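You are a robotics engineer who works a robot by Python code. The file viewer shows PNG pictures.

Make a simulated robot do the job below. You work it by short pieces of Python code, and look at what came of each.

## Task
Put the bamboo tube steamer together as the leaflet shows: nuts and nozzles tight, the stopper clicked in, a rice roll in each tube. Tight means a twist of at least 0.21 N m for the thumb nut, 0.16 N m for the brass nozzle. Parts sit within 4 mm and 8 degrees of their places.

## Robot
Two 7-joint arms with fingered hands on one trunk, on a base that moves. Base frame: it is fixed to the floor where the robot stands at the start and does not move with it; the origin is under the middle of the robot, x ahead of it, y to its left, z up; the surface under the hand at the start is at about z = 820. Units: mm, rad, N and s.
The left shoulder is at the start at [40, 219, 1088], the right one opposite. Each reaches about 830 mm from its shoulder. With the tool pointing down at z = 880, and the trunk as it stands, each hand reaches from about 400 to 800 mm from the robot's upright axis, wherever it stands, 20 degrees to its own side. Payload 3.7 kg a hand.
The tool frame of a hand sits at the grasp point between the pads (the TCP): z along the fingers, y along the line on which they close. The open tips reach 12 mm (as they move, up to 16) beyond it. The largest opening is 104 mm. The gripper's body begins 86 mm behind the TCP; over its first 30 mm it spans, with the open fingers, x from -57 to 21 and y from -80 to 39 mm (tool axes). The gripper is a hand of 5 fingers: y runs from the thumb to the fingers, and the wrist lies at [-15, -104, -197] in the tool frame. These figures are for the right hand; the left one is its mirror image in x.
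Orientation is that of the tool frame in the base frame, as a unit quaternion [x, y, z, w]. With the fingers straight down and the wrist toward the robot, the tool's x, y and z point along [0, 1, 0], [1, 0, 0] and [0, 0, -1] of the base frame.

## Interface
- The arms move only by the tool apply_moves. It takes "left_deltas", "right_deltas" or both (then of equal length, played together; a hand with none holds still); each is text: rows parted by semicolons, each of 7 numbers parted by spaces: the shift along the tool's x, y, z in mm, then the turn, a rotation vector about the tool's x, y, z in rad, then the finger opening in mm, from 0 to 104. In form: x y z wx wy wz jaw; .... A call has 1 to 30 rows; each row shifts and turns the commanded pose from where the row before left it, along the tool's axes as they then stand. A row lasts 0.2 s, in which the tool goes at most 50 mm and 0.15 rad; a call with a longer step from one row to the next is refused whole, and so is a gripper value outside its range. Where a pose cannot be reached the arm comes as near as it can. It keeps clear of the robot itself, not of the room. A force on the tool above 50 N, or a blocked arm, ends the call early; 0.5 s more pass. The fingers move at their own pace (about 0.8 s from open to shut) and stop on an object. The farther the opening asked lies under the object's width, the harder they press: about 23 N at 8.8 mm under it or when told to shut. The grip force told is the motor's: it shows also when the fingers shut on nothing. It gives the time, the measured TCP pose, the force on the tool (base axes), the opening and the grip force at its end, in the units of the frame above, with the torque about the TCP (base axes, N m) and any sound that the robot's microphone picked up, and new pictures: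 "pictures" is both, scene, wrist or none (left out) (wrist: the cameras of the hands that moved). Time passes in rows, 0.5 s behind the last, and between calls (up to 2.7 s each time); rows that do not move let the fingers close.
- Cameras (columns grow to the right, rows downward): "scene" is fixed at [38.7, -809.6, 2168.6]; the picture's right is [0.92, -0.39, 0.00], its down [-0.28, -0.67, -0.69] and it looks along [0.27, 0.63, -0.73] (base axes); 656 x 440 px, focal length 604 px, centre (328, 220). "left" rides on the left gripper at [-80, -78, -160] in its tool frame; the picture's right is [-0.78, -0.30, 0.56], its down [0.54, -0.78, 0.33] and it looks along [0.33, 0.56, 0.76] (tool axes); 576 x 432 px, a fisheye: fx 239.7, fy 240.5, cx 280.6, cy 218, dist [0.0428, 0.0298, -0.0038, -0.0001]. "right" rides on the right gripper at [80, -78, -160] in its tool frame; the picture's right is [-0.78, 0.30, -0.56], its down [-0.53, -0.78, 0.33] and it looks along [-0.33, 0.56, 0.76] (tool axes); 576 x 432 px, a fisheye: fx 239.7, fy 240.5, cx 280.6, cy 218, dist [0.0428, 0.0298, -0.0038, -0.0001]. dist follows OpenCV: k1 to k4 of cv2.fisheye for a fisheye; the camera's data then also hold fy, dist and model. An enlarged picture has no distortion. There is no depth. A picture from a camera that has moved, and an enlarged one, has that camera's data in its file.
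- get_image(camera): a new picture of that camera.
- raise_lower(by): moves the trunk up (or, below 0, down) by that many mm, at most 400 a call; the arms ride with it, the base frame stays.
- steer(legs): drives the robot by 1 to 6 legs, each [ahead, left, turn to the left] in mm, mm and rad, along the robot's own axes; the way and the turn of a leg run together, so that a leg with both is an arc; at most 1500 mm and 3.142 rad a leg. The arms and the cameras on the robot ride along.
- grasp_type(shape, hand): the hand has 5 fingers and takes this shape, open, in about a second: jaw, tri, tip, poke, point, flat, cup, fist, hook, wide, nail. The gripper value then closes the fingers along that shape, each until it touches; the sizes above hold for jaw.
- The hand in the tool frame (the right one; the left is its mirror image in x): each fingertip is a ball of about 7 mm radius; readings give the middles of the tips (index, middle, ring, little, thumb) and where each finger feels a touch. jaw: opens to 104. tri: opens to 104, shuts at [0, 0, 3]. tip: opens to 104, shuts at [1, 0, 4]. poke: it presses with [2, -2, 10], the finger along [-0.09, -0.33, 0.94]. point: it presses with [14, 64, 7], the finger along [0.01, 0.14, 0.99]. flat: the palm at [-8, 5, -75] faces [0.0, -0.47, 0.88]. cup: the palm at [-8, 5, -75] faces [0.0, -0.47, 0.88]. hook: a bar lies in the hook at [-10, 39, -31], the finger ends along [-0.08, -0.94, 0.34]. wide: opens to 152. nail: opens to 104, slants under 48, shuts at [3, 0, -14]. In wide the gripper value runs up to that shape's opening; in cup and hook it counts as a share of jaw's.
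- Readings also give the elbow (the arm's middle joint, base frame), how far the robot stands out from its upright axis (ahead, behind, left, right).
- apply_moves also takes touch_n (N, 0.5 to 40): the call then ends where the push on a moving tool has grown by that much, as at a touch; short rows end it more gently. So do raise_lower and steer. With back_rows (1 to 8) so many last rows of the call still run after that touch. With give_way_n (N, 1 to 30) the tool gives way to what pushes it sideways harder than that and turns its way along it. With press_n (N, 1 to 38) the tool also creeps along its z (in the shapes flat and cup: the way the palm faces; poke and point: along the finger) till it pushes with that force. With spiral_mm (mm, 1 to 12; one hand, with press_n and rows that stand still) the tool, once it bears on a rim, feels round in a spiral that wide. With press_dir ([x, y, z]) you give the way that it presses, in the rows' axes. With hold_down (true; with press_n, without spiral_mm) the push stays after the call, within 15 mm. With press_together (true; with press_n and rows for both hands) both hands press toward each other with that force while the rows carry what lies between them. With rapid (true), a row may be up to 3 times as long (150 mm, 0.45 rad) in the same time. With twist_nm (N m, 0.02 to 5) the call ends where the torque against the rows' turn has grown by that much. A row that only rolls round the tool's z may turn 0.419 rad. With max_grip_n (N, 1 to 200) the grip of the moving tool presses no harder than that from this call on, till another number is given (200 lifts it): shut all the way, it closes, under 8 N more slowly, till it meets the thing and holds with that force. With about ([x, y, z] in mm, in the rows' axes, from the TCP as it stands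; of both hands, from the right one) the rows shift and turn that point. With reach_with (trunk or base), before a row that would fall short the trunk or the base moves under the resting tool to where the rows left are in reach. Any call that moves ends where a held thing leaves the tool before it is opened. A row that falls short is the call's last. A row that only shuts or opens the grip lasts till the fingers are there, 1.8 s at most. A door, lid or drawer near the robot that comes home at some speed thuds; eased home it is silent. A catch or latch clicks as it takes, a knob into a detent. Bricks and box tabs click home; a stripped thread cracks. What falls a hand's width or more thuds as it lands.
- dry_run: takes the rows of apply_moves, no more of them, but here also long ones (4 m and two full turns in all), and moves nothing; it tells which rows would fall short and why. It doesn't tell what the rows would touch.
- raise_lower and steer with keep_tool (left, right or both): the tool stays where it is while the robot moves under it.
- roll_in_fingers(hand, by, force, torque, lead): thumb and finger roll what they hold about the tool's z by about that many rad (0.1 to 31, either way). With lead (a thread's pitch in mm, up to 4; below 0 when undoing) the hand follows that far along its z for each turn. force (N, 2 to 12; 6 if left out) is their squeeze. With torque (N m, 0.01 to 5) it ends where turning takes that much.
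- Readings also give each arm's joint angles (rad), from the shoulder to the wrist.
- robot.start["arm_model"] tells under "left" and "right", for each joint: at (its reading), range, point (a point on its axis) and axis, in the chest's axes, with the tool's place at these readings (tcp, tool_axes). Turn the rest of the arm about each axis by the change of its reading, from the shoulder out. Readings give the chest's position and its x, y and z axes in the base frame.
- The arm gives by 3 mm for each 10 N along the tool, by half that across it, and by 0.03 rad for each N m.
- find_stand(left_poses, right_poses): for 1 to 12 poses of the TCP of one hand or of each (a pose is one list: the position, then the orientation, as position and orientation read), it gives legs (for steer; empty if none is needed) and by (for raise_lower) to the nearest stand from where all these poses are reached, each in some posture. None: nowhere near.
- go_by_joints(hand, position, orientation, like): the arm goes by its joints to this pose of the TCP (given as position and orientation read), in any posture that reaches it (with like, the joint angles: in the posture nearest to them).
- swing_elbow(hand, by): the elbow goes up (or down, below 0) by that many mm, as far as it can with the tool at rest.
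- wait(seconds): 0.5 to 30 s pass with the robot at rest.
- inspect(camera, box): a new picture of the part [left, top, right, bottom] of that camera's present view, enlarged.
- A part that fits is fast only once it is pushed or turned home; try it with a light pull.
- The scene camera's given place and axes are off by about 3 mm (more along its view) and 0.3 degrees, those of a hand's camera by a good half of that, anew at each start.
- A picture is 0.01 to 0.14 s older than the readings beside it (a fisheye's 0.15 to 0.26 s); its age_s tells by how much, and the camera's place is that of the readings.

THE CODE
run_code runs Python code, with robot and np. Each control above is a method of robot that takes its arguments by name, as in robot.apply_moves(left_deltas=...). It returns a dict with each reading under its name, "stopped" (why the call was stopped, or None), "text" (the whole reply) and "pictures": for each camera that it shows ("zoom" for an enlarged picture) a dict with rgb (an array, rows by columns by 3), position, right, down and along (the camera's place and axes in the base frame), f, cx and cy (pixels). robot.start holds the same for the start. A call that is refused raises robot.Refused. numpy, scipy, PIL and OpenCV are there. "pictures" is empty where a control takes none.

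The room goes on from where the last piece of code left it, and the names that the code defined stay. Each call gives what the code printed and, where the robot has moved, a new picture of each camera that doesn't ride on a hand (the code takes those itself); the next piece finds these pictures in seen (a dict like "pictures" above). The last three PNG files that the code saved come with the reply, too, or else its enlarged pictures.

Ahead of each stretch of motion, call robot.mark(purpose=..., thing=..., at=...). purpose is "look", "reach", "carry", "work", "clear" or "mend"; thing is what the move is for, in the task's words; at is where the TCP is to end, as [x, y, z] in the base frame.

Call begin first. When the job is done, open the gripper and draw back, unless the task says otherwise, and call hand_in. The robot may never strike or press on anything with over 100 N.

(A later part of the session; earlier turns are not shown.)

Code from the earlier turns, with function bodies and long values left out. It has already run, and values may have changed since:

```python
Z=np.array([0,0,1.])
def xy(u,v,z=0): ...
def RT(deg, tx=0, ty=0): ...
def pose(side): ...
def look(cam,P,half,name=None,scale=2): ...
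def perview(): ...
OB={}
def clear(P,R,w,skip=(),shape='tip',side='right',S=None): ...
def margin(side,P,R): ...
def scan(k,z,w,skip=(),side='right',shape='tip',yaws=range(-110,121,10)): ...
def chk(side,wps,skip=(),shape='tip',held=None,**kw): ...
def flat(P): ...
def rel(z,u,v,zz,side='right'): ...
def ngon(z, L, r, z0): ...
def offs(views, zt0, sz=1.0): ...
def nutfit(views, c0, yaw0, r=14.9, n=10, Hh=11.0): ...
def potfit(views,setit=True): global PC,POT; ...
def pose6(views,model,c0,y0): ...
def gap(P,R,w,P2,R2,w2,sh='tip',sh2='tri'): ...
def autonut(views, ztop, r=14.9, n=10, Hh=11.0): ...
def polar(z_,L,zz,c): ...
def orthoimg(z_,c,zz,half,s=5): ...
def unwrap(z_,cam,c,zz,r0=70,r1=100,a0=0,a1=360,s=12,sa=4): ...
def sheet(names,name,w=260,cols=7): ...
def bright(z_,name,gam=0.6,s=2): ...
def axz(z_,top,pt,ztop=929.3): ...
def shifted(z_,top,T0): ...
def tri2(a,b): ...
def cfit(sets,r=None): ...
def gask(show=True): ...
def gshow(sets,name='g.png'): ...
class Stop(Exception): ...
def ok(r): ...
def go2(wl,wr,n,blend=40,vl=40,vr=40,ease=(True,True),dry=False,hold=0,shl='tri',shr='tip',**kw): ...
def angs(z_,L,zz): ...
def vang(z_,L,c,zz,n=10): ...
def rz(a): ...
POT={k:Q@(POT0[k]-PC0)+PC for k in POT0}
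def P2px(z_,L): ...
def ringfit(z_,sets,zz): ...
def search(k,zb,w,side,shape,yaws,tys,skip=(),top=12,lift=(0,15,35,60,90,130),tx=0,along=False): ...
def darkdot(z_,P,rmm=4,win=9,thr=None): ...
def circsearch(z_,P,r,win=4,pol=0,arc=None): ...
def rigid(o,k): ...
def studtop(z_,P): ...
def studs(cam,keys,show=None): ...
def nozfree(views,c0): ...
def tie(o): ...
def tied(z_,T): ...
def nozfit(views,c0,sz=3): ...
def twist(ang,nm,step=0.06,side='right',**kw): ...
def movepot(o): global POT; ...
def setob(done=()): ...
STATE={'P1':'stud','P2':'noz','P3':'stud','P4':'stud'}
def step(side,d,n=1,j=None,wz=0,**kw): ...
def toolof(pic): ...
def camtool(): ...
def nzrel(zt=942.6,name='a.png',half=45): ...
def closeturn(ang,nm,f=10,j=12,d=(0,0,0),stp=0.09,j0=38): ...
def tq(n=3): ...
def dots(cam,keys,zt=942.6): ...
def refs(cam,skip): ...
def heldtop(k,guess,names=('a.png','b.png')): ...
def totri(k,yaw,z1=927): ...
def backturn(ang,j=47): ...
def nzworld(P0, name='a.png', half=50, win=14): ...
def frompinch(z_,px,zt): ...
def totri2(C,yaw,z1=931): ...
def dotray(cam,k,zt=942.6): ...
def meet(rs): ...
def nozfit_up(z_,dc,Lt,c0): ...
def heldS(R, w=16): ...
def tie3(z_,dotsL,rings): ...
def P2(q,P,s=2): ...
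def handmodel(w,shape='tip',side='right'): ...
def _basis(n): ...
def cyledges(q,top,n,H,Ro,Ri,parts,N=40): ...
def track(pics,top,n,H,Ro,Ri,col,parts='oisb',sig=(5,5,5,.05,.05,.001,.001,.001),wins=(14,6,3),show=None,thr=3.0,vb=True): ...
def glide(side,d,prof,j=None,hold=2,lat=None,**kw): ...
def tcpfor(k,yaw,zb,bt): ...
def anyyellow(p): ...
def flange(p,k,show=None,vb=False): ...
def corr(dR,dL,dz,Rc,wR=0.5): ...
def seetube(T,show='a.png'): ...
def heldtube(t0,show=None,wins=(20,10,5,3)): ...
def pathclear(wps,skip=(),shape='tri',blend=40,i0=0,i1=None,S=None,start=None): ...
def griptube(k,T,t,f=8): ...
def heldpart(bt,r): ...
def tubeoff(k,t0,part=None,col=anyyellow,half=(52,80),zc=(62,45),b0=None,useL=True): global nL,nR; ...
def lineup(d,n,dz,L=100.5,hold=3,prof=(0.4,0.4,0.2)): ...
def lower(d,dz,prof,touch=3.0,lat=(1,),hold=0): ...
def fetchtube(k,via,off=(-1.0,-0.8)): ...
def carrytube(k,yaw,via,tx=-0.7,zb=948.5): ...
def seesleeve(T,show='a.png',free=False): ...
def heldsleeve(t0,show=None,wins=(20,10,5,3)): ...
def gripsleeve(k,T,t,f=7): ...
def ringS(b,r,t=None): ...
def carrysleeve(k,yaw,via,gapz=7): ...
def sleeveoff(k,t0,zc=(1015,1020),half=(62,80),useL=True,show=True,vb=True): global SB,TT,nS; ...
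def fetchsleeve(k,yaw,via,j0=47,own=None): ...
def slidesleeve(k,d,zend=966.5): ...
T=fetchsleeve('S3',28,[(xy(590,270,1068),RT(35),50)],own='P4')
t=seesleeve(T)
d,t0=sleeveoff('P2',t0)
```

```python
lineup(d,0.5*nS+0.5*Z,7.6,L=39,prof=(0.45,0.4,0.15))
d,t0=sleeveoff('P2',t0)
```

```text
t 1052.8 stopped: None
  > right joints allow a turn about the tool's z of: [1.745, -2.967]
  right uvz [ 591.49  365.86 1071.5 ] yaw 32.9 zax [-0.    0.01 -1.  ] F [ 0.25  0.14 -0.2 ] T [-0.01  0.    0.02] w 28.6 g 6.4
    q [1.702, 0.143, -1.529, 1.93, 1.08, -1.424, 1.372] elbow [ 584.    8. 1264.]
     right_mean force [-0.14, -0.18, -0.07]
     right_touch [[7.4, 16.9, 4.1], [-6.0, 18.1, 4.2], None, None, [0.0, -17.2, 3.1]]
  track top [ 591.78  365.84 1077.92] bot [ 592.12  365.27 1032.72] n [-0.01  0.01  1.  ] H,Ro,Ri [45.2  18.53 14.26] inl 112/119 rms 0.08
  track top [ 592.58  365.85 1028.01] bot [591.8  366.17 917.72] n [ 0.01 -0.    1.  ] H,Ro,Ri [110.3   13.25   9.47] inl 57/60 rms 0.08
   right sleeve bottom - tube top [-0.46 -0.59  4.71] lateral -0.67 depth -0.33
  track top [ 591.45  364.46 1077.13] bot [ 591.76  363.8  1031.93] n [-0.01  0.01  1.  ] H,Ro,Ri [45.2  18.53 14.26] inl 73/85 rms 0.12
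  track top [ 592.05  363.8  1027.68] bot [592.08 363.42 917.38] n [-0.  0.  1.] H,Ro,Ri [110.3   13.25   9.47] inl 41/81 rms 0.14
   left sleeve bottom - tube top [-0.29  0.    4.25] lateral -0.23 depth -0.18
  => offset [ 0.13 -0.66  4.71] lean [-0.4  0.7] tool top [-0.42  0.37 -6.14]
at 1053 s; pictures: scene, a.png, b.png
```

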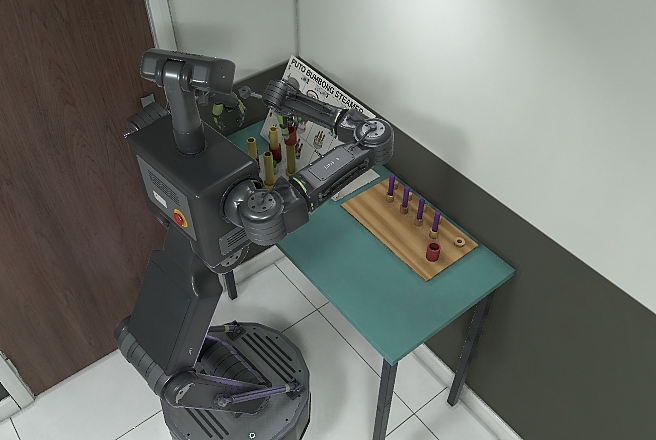

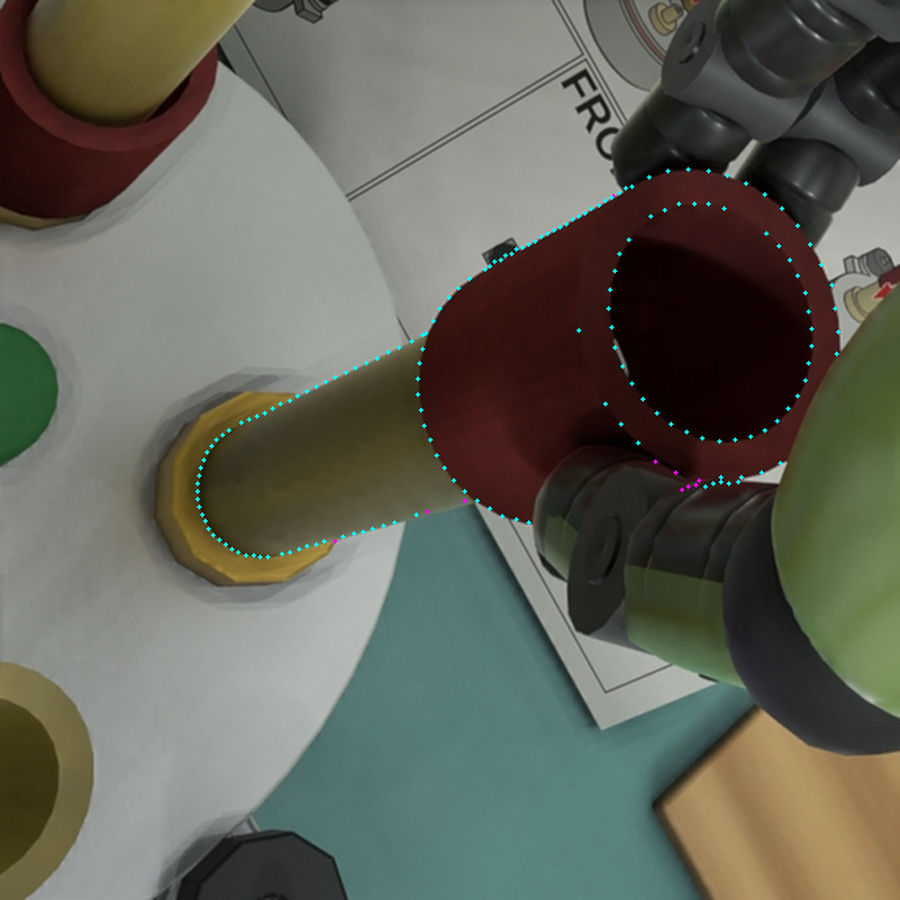

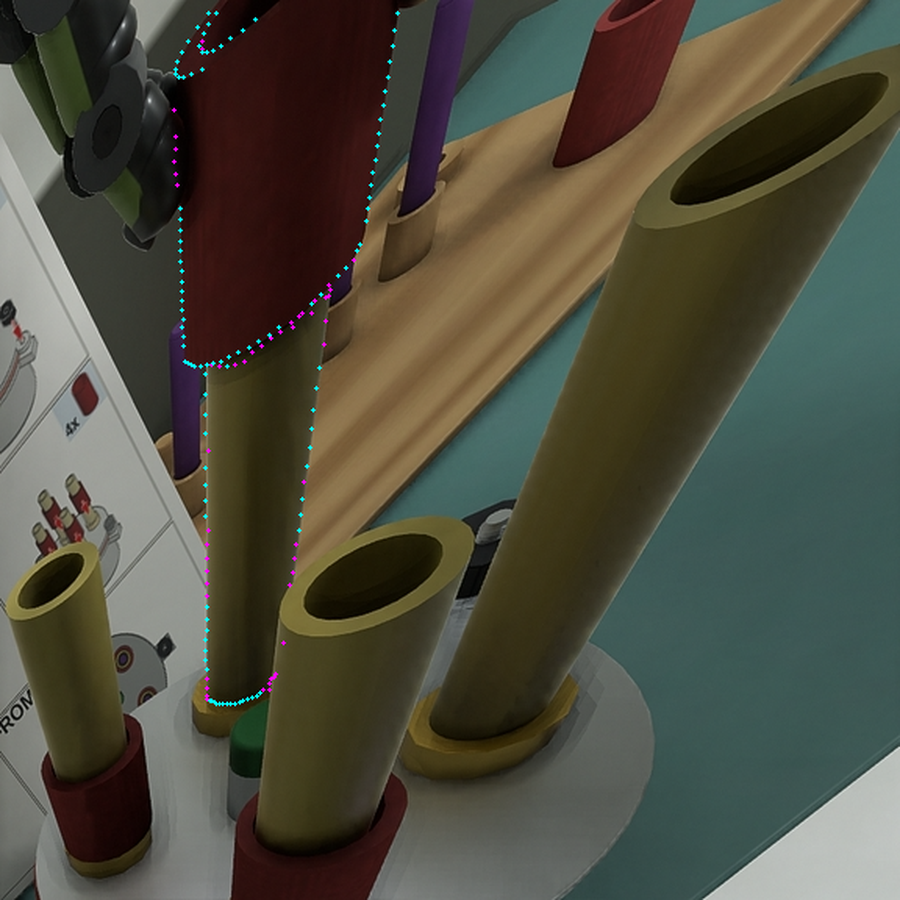

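```python
r=slidesleeve('P2',d)
```

```text
t 1058.2 stopped: None
  > right joints allow a turn about the tool's z of: [1.92, -3.142]
  right uvz [589.57 367.53 965.1 ] yaw 32.9 zax [-0.01  0.01 -1.  ] F [ 0.54  0.47 -0.3 ] T [-0.04  0.    0.  ] w 29.1 g 6.8
    q [1.518, 0.127, -1.71, 1.92, 0.826, -1.326, 1.459] elbow [ 588.   14. 1202.]
     right_touch [[7.5, 17.2, 4.2], [-5.0, 17.2, 3.8], None, None, [-0.2, -17.9, 2.7]]
at 1058 s; pictures: scene, a.png, b.png
```

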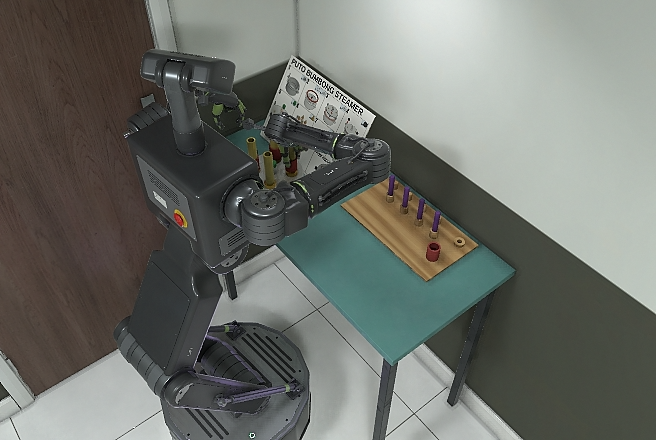

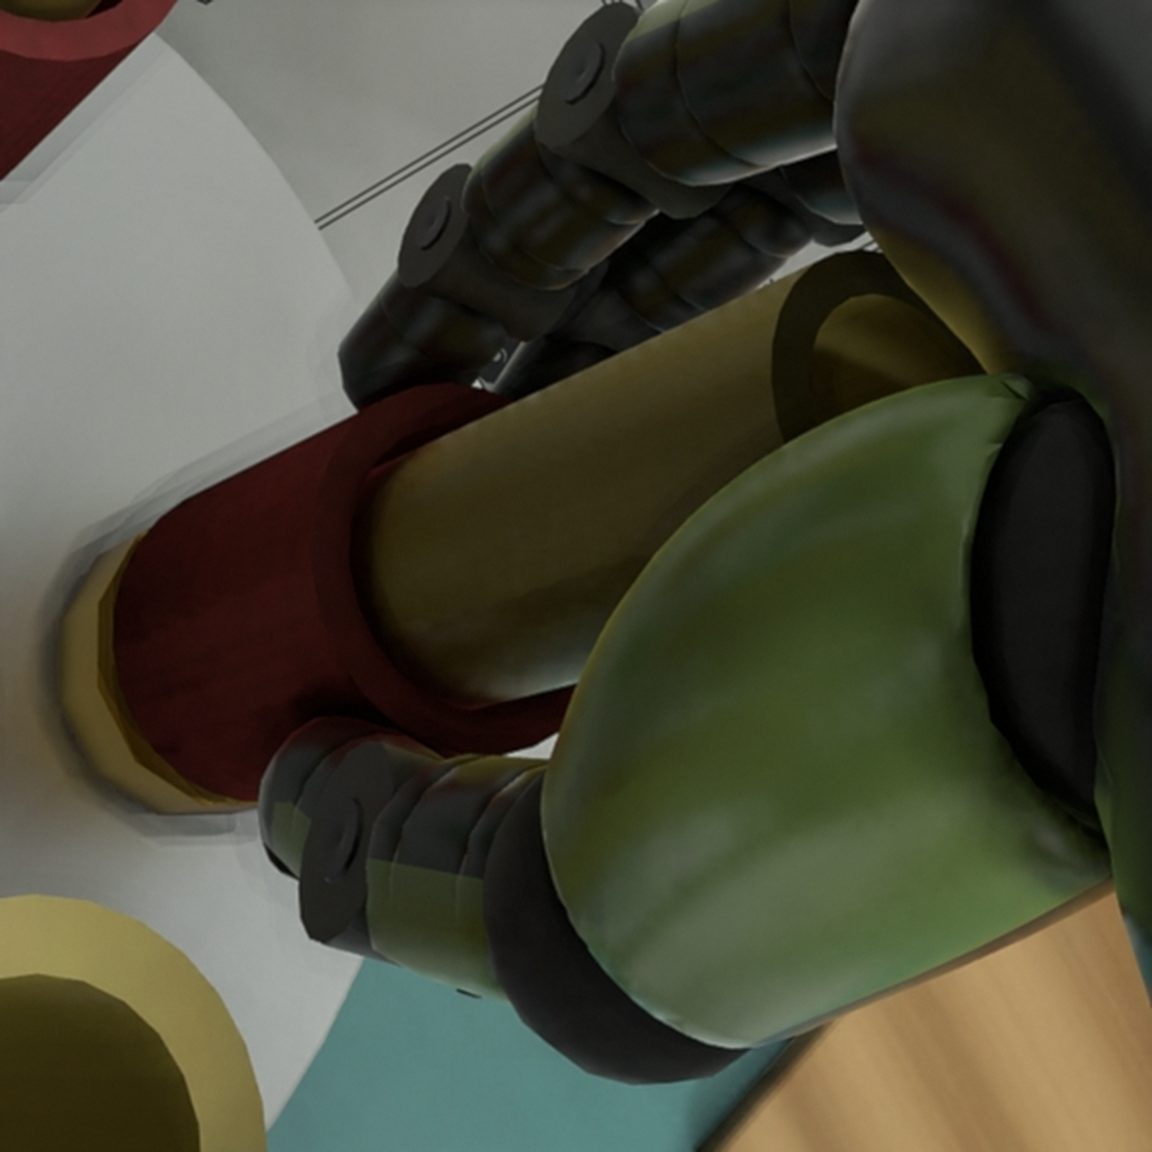

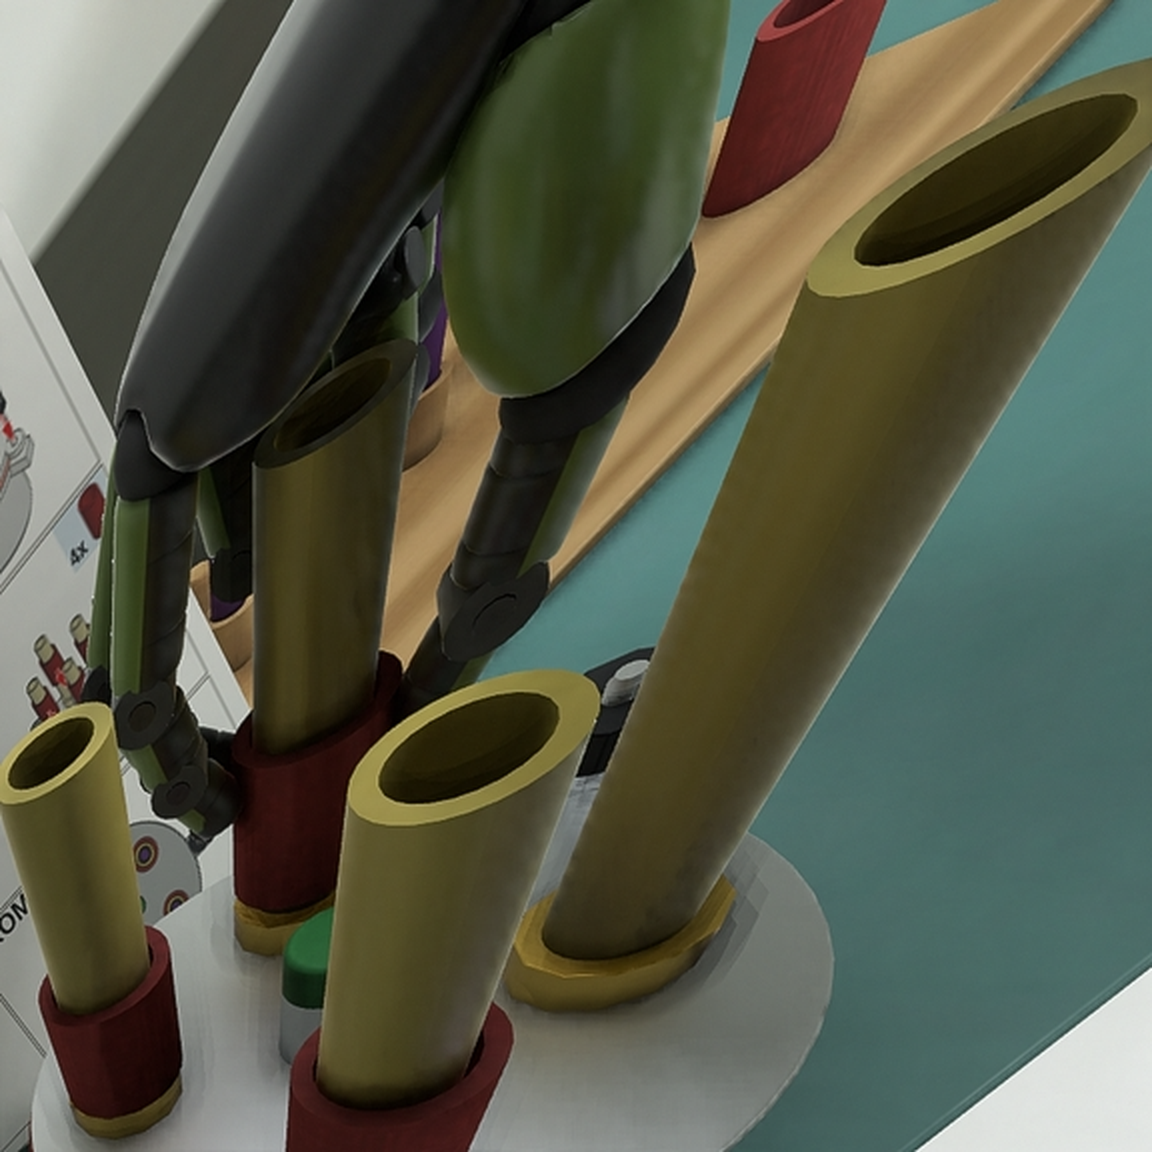

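```python
STATE['P2']='sleeve'; setob()
T=fetchsleeve('S4',24,[(xy(630,230,1066),RT(30),50)],own='P2')
t=seesleeve(T); l_=look('left',np.r_[POT['NK'][:2],975],100,'b.png')
```

```text
t 1059.5 stopped: None
  > right joints allow a turn about the tool's z of: [1.92, -3.142]
  right uvz [589.54 367.44 965.3 ] yaw 32.9 zax [-0.01  0.01 -1.  ] F [-0.99  0.17  0.7 ] T [ 0.01  0.03 -0.02] w 47.1 g 0.0
    q [1.518, 0.127, -1.71, 1.92, 0.826, -1.326, 1.459] elbow [ 588.   14. 1202.]
     right_mean force [-0.13, -0.09, -0.02]
  path clear 10.5 P2 at [ 590.  368. 1039.]
  path clear 12.4 S4 at [748. -97. 892.]
t 1065.5 stopped: None
  > right joints allow a turn about the tool's z of: [2.967, 0.0]
  right uvz [747.03 -97.89 892.1 ] yaw 24.0 zax [-0.01 -0.   -1.  ] F [ 0.07 -0.12 -0.1 ] T [-0.05  0.02  0.02] w 48.5 g 0.1
    q [1.361, 1.258, -1.723, 1.682, 1.321, -0.599, 0.223] elbow [ 413. -282. 1192.]
     right_mean force [0.08, -0.29, -0.05]
  track top [748.71 -97.18 873.15] bot [748.74 -97.14 827.95] n [-0. -0.  1.] H,Ro,Ri [45.2  18.53 14.26] inl 150/152 rms 0.04
tool [-0.02  0.49 19.67] camTCP [748.36 -97.34 892.82]
at 1066 s; pictures: scene, a.png, b.png
```

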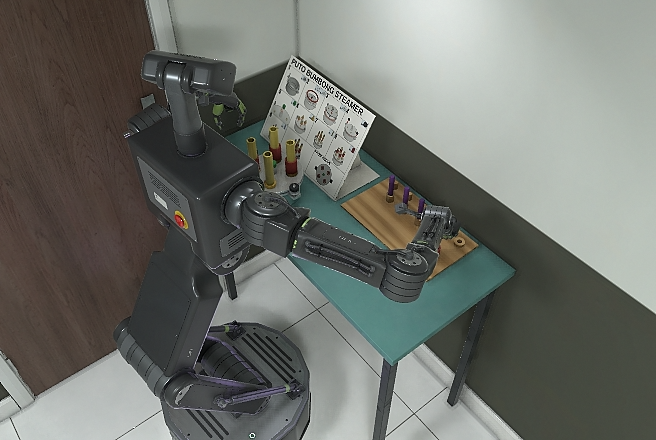

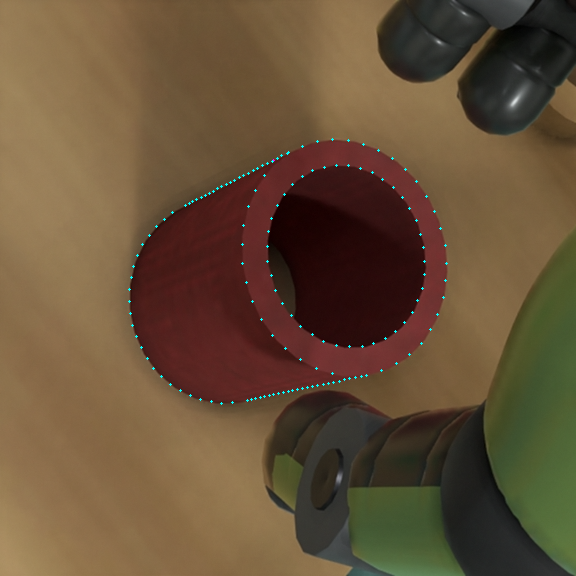

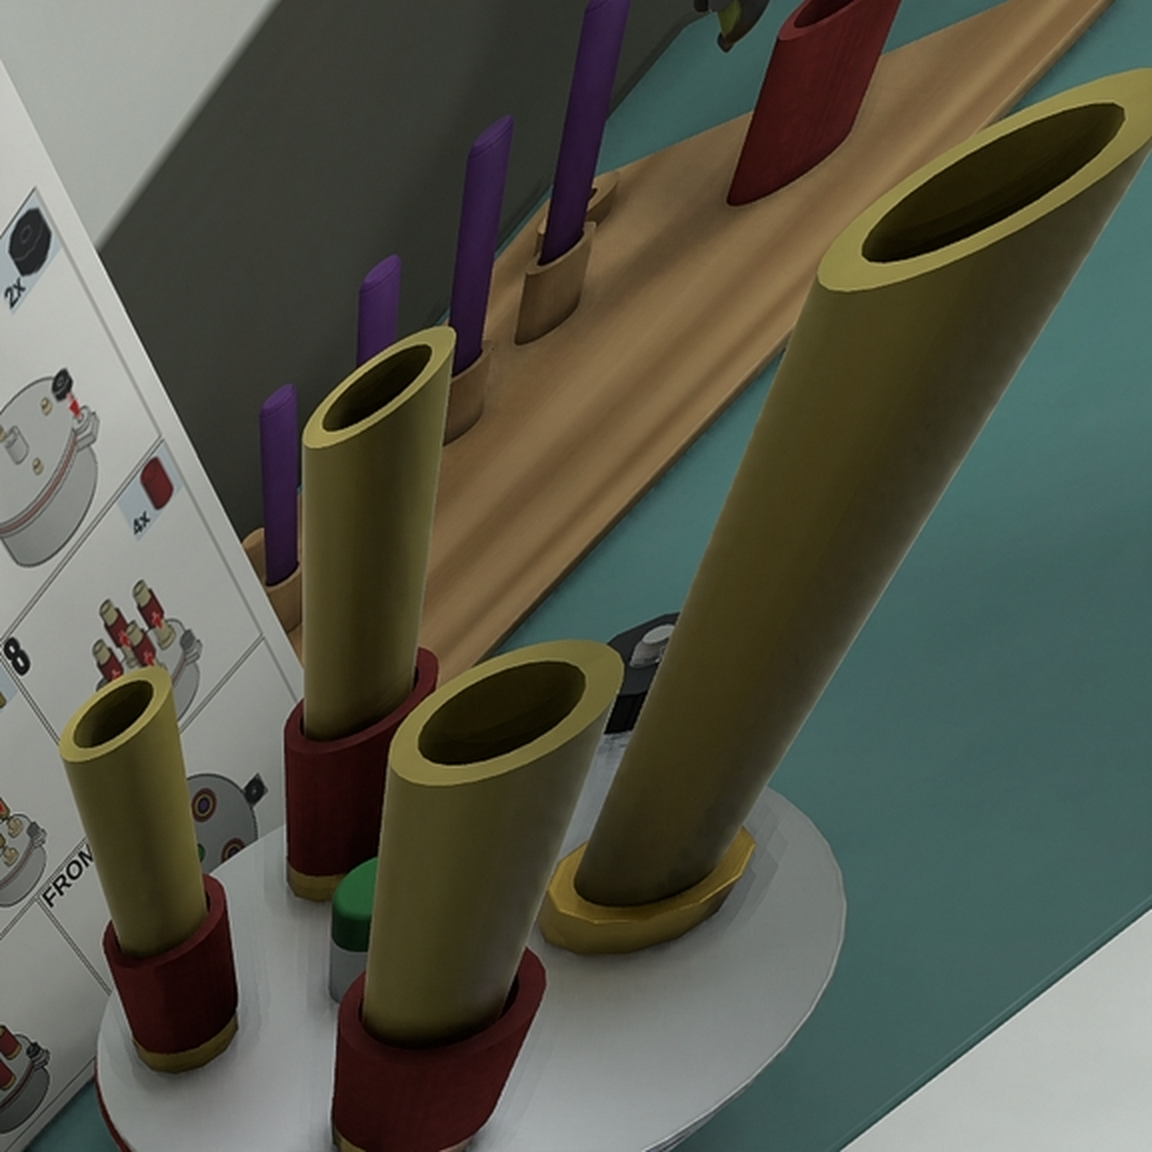

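```python
t0,bt=gripsleeve('S4',T,t+np.array([0,0,-0.4]))
```

```text
t 1066.8 stopped: None
  > right joints allow a turn about the tool's z of: [3.142, 0.0]
  right uvz [748.39 -96.71 867.7 ] yaw 24.0 zax [-0.01 -0.   -1.  ] F [-0.87  0.24 -0.1 ] T [ 0.   -0.03 -0.01] w 48.5 g 0.0
    q [1.311, 1.232, -1.733, 1.648, 1.288, -0.541, 0.244] elbow [ 421. -277. 1180.]
     right_mean force [0.2, -0.39, -0.13]
  track top [748.38 -97.92 873.27] bot [748.43 -97.83 828.07] n [-0. -0.  1.] H,Ro,Ri [45.2  18.53 14.26] inl 142/148 rms 0.05
tool [-0.94  0.21 -5.08] camTCP [747.78 -97.16 868.2 ]
t 1068.1 stopped: None
  > right joints allow a turn about the tool's z of: [3.142, 0.0]
  right uvz [748.51 -96.64 868.  ] yaw 24.0 zax [-0.01 -0.   -1.  ] F [0.12 0.07 0.4 ] T [0.01 0.01 0.01] w 31.2 g 6.9
    q [1.311, 1.232, -1.733, 1.648, 1.288, -0.541, 0.244] elbow [ 421. -277. 1180.]
     right_mean force [0.01, 0.15, 0.07]
     right_touch [[5.2, 17.0, 4.0], [-6.7, 18.0, 4.4], None, None, [0.1, -16.9, 3.1]]
[[7.6, 22.6, 5.0], [-8.8, 22.7, 4.0], [-25.5, -7.4, -62.1], [-35.8, -8.2, -67.6], [0.0, -22.7, 2.0]]
  track top [748.67 -97.73 873.69] bot [747.93 -97.62 828.5 ] n [ 0.02 -0.    1.  ] H,Ro,Ri [45.2  18.53 14.26] inl 124/126 rms 0.06
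tool top [-0.98  0.41 -5.26] bottom [-0.63 -0.01 39.94]
at 1068 s; pictures: scene, a.png
```

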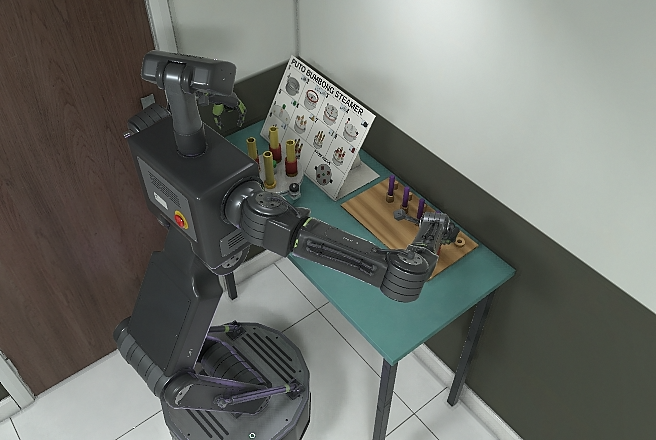

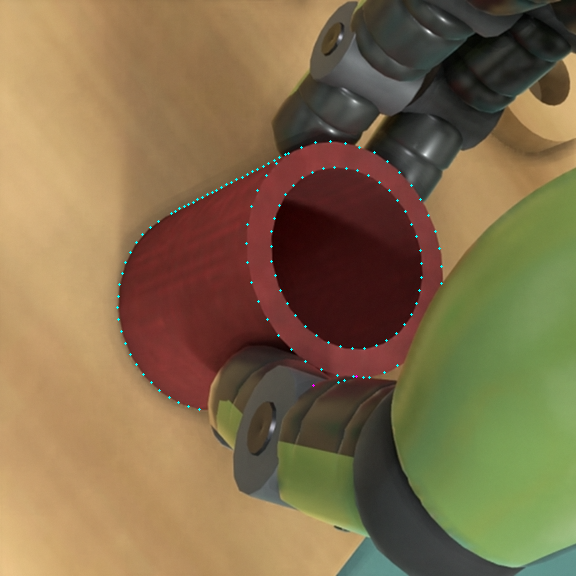

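```python
carrysleeve('P3',43,[(xy(550,275,1092),RT(39))])
```

```text
path clear 25.4 R4 at [748. -97. 872.]
  path clear 20.4 P3 at [ 514.  350. 1093.]
  gap 156.00766388527066
t 1074.1 stopped: None
  > right joints allow a turn about the tool's z of: [1.745, -3.491]
  right uvz [ 504.95  361.59 1078.2 ] yaw 42.9 zax [-0.  0. -1.] F [-0.38 -0.62 -0.5 ] T [-0.01  0.05  0.02] w 29.5 g 6.8
    q [1.758, 0.103, -1.504, 2.14, 1.129, -1.442, 1.45] elbow [ 580.   23. 1279.]
     right_mean force [0.22, -0.14, -0.21]
     right_touch [[5.2, 17.0, 4.0], [-6.6, 17.7, 3.7], None, None, [0.0, -17.3, 2.4]]
at 1074 s; pictures: scene
```

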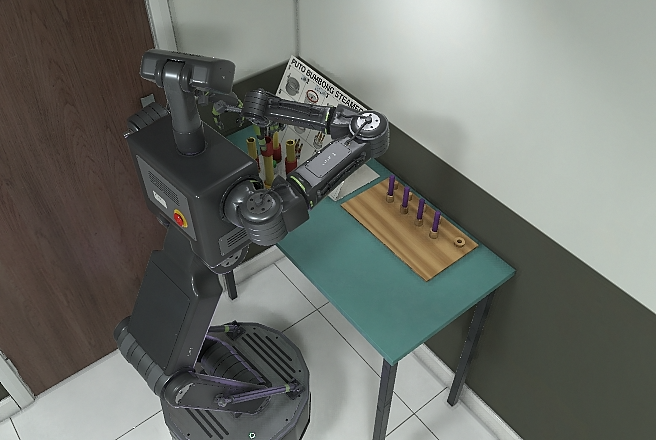

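```python
d,t0=sleeveoff('P3',t0,half=(62,70),zc=(1015,1010))
```

```text
track top [ 507.64  361.33 1082.94] bot [ 507.8   362.22 1037.75] n [-0.   -0.02  1.  ] H,Ro,Ri [45.2  18.53 14.26] inl 117/117 rms 0.07
  track top [ 510.16  361.69 1028.32] bot [510.05 361.92 918.02] n [ 0. -0.  1.] H,Ro,Ri [110.3   13.25   9.47] inl 59/61 rms 0.07
   right sleeve bottom - tube top [-2.37  0.52  9.42] lateral 0.41 depth -2.39
  track top [ 506.63  362.82 1083.52] bot [ 506.99  363.4  1038.33] n [-0.01 -0.01  1.  ] H,Ro,Ri [45.2  18.53 14.26] inl 23/23 rms 0.10
  track top [ 509.85  360.16 1028.93] bot [510.94 358.16 918.65] n [-0.01  0.02  1.  ] H,Ro,Ri [110.3   13.25   9.47] inl 45/58 rms 0.14
   left sleeve bottom - tube top [-2.86  3.24  9.4 ] lateral -1.63 depth -4.01
  => offset [-1.96  0.55  9.42] lean [-0.2 -1.1] tool top [-1.4   0.18 -4.81]
at 1074 s; pictures: a.png, b.png
```

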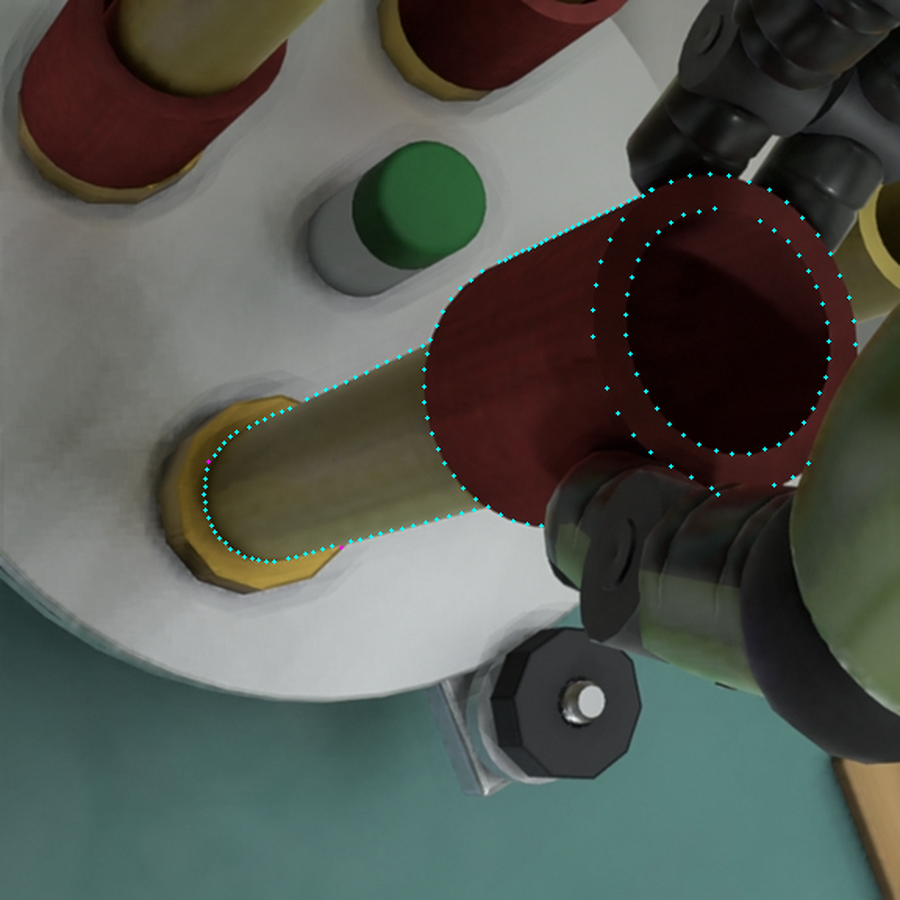

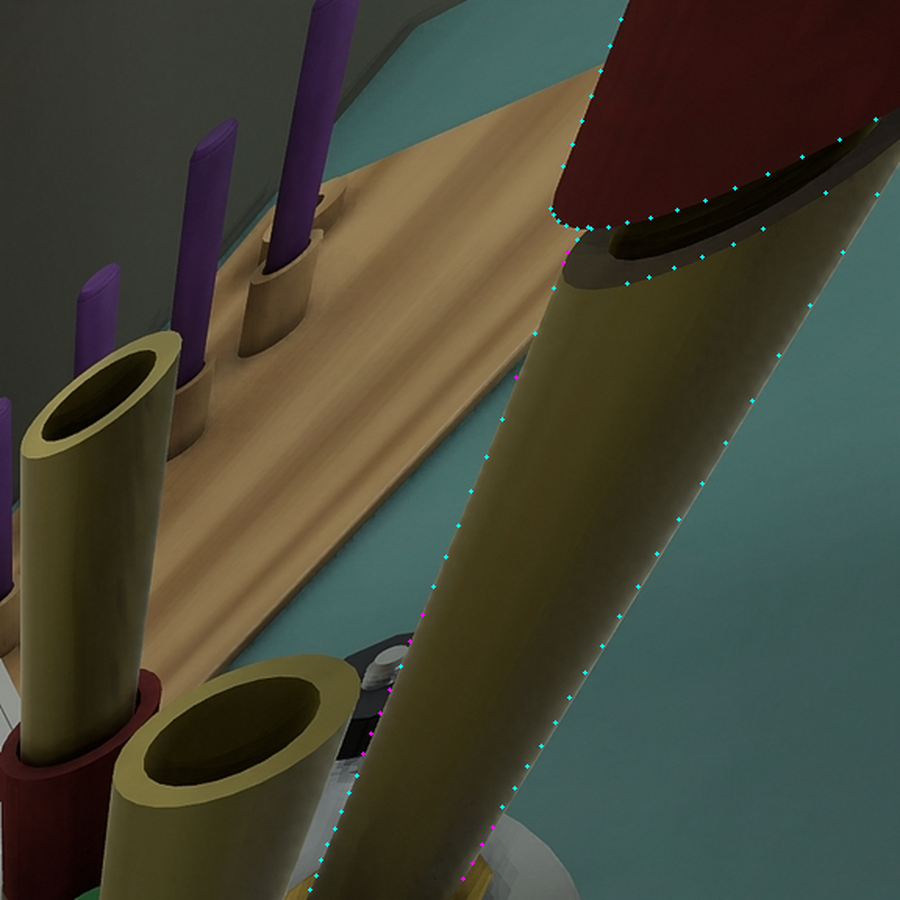

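```python
lineup(d*0.85,0.5*nS+0.5*Z,5.5,L=40,prof=(0.45,0.4,0.15))
d,t0=sleeveoff('P3',t0,half=(62,70),zc=(1015,1015))
```

```text
t 1075.4 stopped: None
  > right joints allow a turn about the tool's z of: [1.745, -3.491]
  right uvz [ 507.54  362.33 1071.  ] yaw 43.0 zax [ 0. -0. -1.] F [ 0.76 -0.62  0.1 ] T [-0.02 -0.    0.01] w 29.5 g 7.4
    q [1.747, 0.099, -1.522, 2.14, 1.11, -1.44, 1.452] elbow [ 581.   20. 1276.]
     right_mean force [0.09, -0.23, -0.02]
     right_touch [[4.3, 16.8, 3.5], [-7.0, 17.7, 3.7], None, None, [-0.7, -16.4, 2.4]]
  track top [ 508.2   362.06 1076.21] bot [ 508.55  362.68 1031.01] n [-0.01 -0.01  1.  ] H,Ro,Ri [45.2  18.53 14.26] inl 112/119 rms 0.06
  track top [ 508.88  364.07 1029.12] bot [508.2  364.39 918.83] n [ 0.01 -0.    1.  ] H,Ro,Ri [110.3   13.25   9.47] inl 59/62 rms 0.06
   right sleeve bottom - tube top [-0.33 -1.39  1.89] lateral -1.40 depth -0.28
  track top [ 508.57  360.84 1076.45] bot [ 509.27  360.98 1031.25] n [-0.01 -0.    1.  ] H,Ro,Ri [45.2  18.53 14.26] inl 28/29 rms 0.10
  track top [ 509.94  359.9  1030.42] bot [510.65 358.96 920.12] n [-0.01  0.01  1.  ] H,Ro,Ri [110.3   13.25   9.47] inl 35/43 rms 0.15
   left sleeve bottom - tube top [-0.67  1.07  0.84] lateral -0.28 depth -1.23
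  => offset [ 0.14 -1.37  1.89] lean [-0.4 -0.8] tool top [-1.4   0.16 -4.85]
at 1075 s; pictures: scene, a.png, b.png
```

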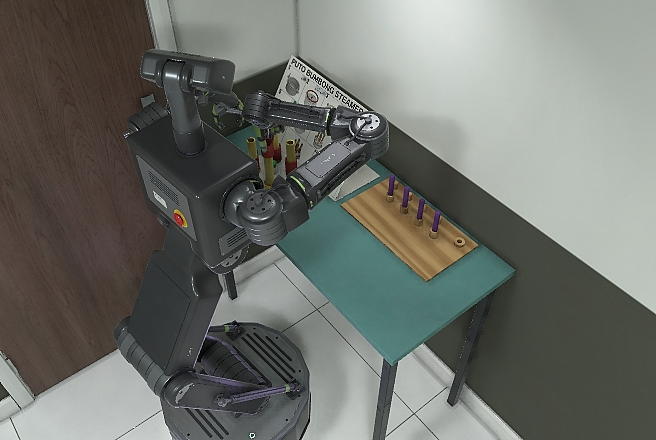

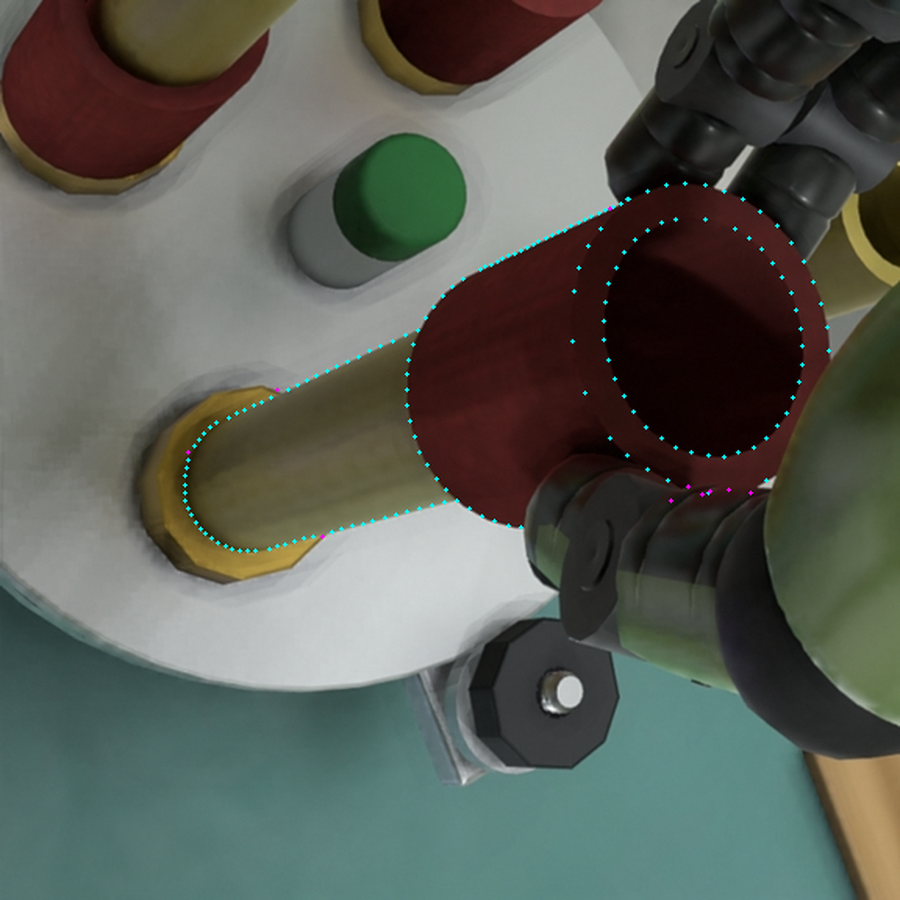

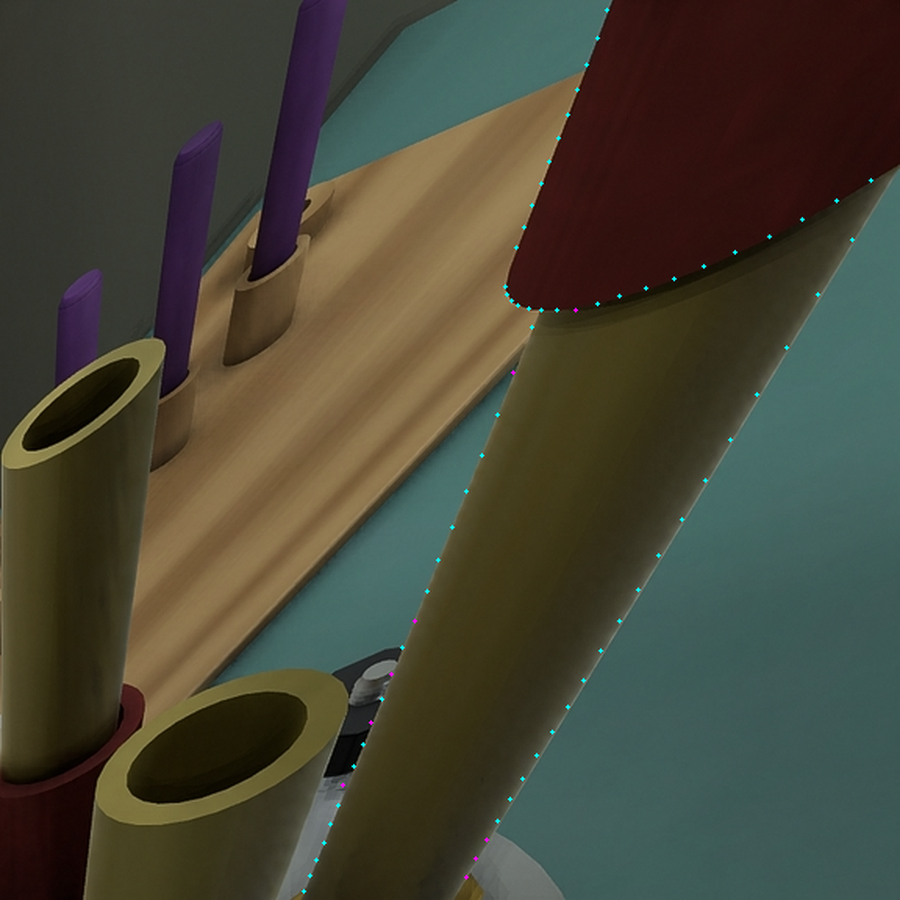

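```python
dz=pose('right')[0][2]-966.5
r=lower(d*0.85,dz,[0,0.2,1.2,2,3]+[5]*18+[3.5,2,1],touch=2.8,hold=1)
S_=np.r_[POT['P3'][:2],0]; r_=look('right',S_+Z*985,50,'a.png'); l_=look('left',S_+Z*975,85,'b.png')
```

```text
t 1081.3 stopped: None
  > right joints allow a turn about the tool's z of: [1.745, -3.491]
  right uvz [505.81 362.08 967.8 ] yaw 43.0 zax [ 0.01 -0.01 -1.  ] F [-0.57 -0.57  0.8 ] T [ 0.02  0.03 -0.03] w 31.3 g 6.8
    q [1.564, 0.079, -1.756, 2.135, 0.81, -1.363, 1.541] elbow [ 585.   31. 1216.]
     right_touch [[5.2, 16.7, 3.5], [-6.5, 16.9, 3.8], None, None, [-0.8, -17.6, 2.9]]
at 1082 s; pictures: scene, a.png, b.png
```

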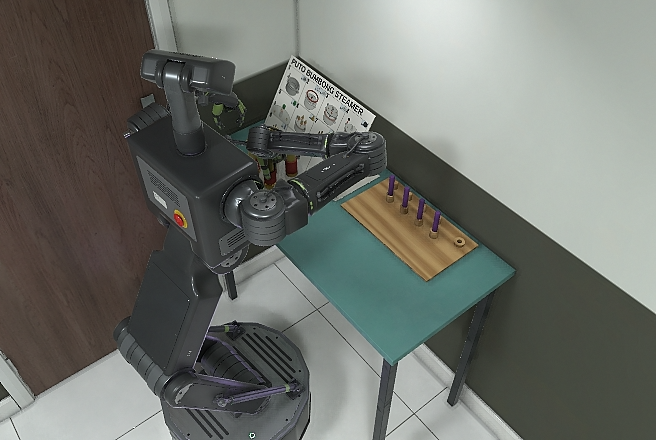

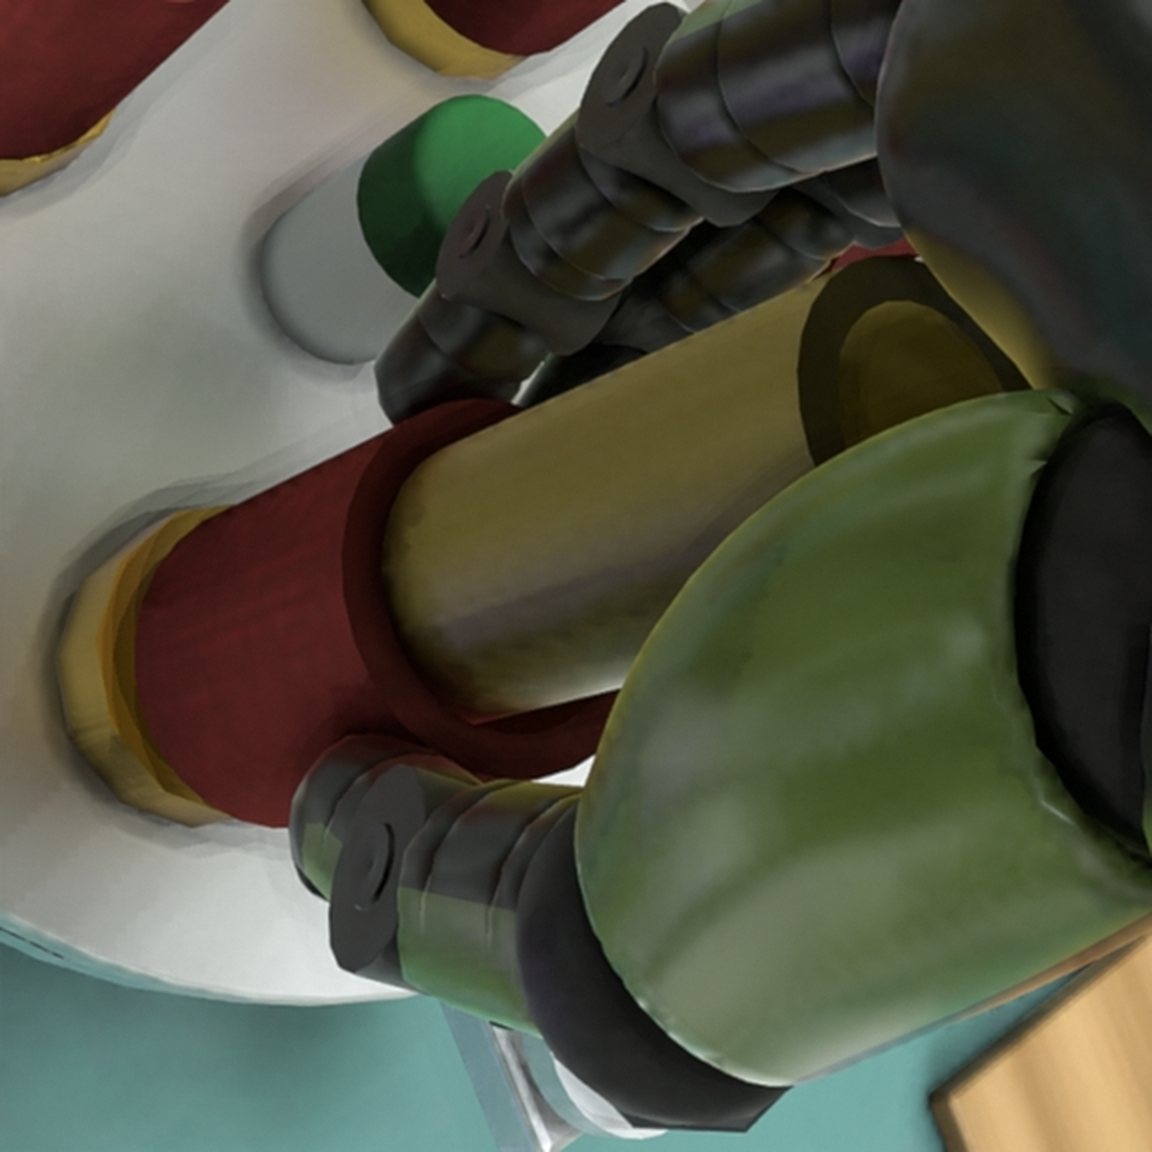

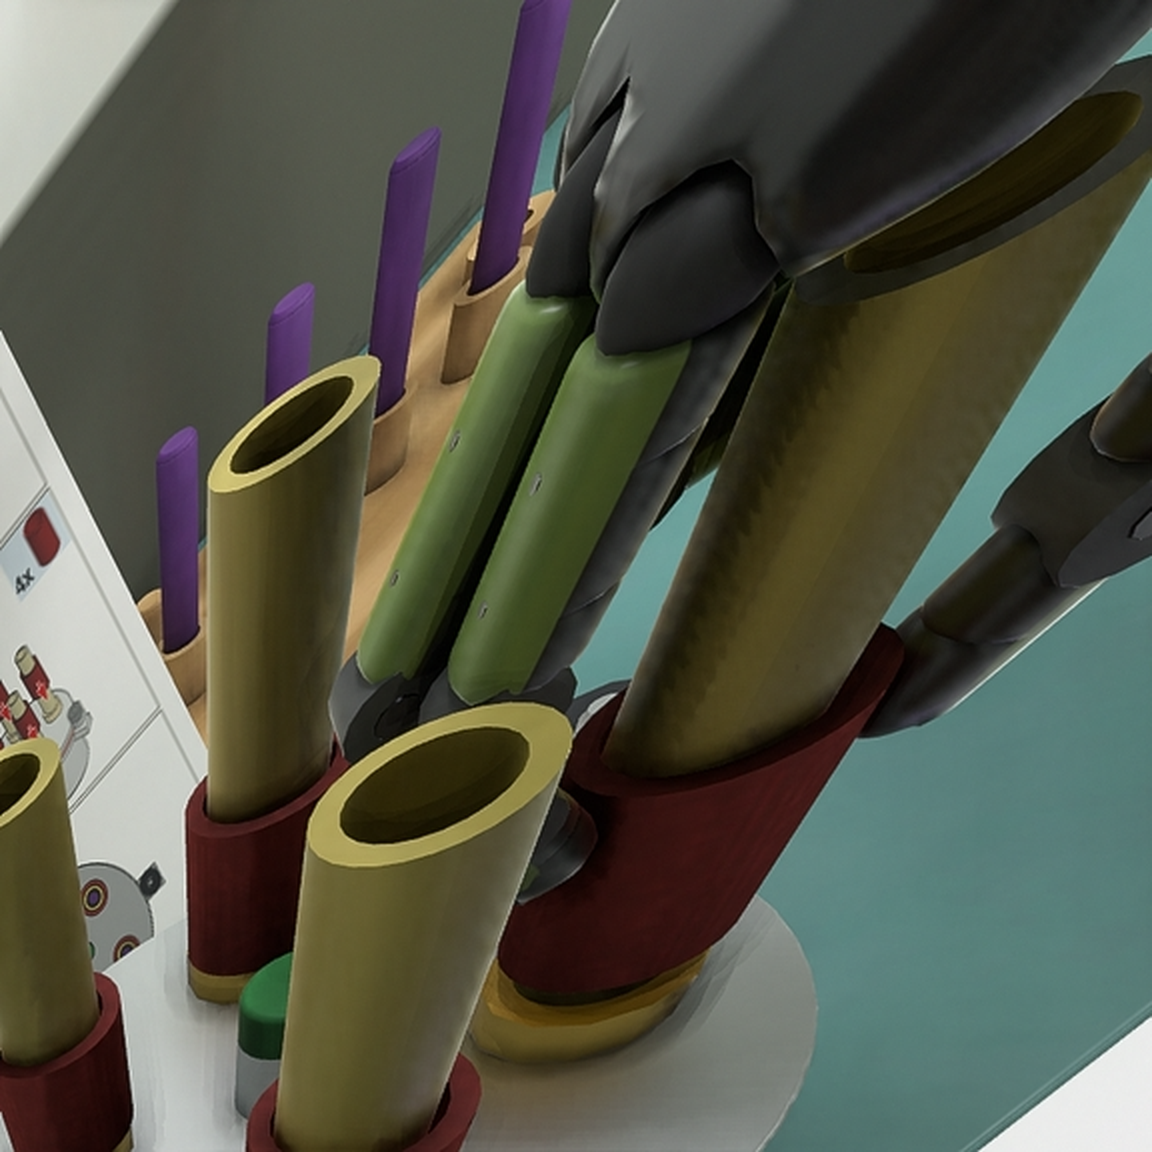

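```python
STATE['P3']='sleeve'; setob()
for k in('R1','R2','R3','R4'): scan(k,922,30,skip=('cup'+k,),shape='tri',yaws=range(0,61,10))
for k in('P1','P2','P3','P4'):
    print(k,' '.join('%d:%.2f/%.2f'%(y,margin('right',np.r_[POT[k][:2],1040],RT(y)),margin('right',np.r_[POT[k][:2],1152],RT(y))) for y in range(20,91,10)))
print(OB['R1'],OB['cupR1'])
```

```text
R1 right 0:30R2(0.78) 10:30R2(0.82) 20:33R2(0.83) 30:36R2(0.81) 40:34R2(0.77) 50:29R2(0.72) 60:24R2(0.66)
R2 right 0:29R3(0.79) 10:30R3(0.83) 20:33R3(0.86) 30:30R1(0.83) 40:25R1(0.79) 50:20R1(0.74) 60:17R1(0.67)
R3 right 0:29R4(0.81) 10:30R4(0.84) 20:33R4(0.87) 30:29R2(0.83) 40:24R2(0.78) 50:20R2(0.72) 60:17R2(0.65)
R4 right 0:44R3(0.84) 10:40R3(0.87) 20:35R3(0.84) 30:30R3(0.79) 40:25R3(0.73) 50:20R3(0.67) 60:17R3(0.59)
P1 20:0.21/0.21 30:0.26/0.27 40:0.31/0.32 50:0.35/0.35 60:0.39/0.38 70:0.41/0.40 80:0.42/0.41 90:0.41/0.40
P2 20:0.46/0.47 30:0.51/0.53 40:0.57/0.57 50:0.59/0.61 60:0.62/0.64 70:0.66/0.66 80:0.68/0.67 90:0.67/0.66
P3 20:0.35/0.41 30:0.40/0.47 40:0.38/0.48 50:0.38/0.47 60:0.39/0.48 70:0.41/0.51 80:0.45/0.55 90:0.51/0.60
P4 20:0.12/0.16 30:0.18/0.22 40:0.23/0.27 50:0.28/0.32 60:0.33/0.35 70:0.37/0.38 80:0.39/0.40 90:0.40/0.41
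[(array([739.01, 359.54, 930.01]), 7.8)] [(array([739.01, 359.54, 853.  ]), 13)]
at 1082 s; pictures: none, as the robot has not moved
```

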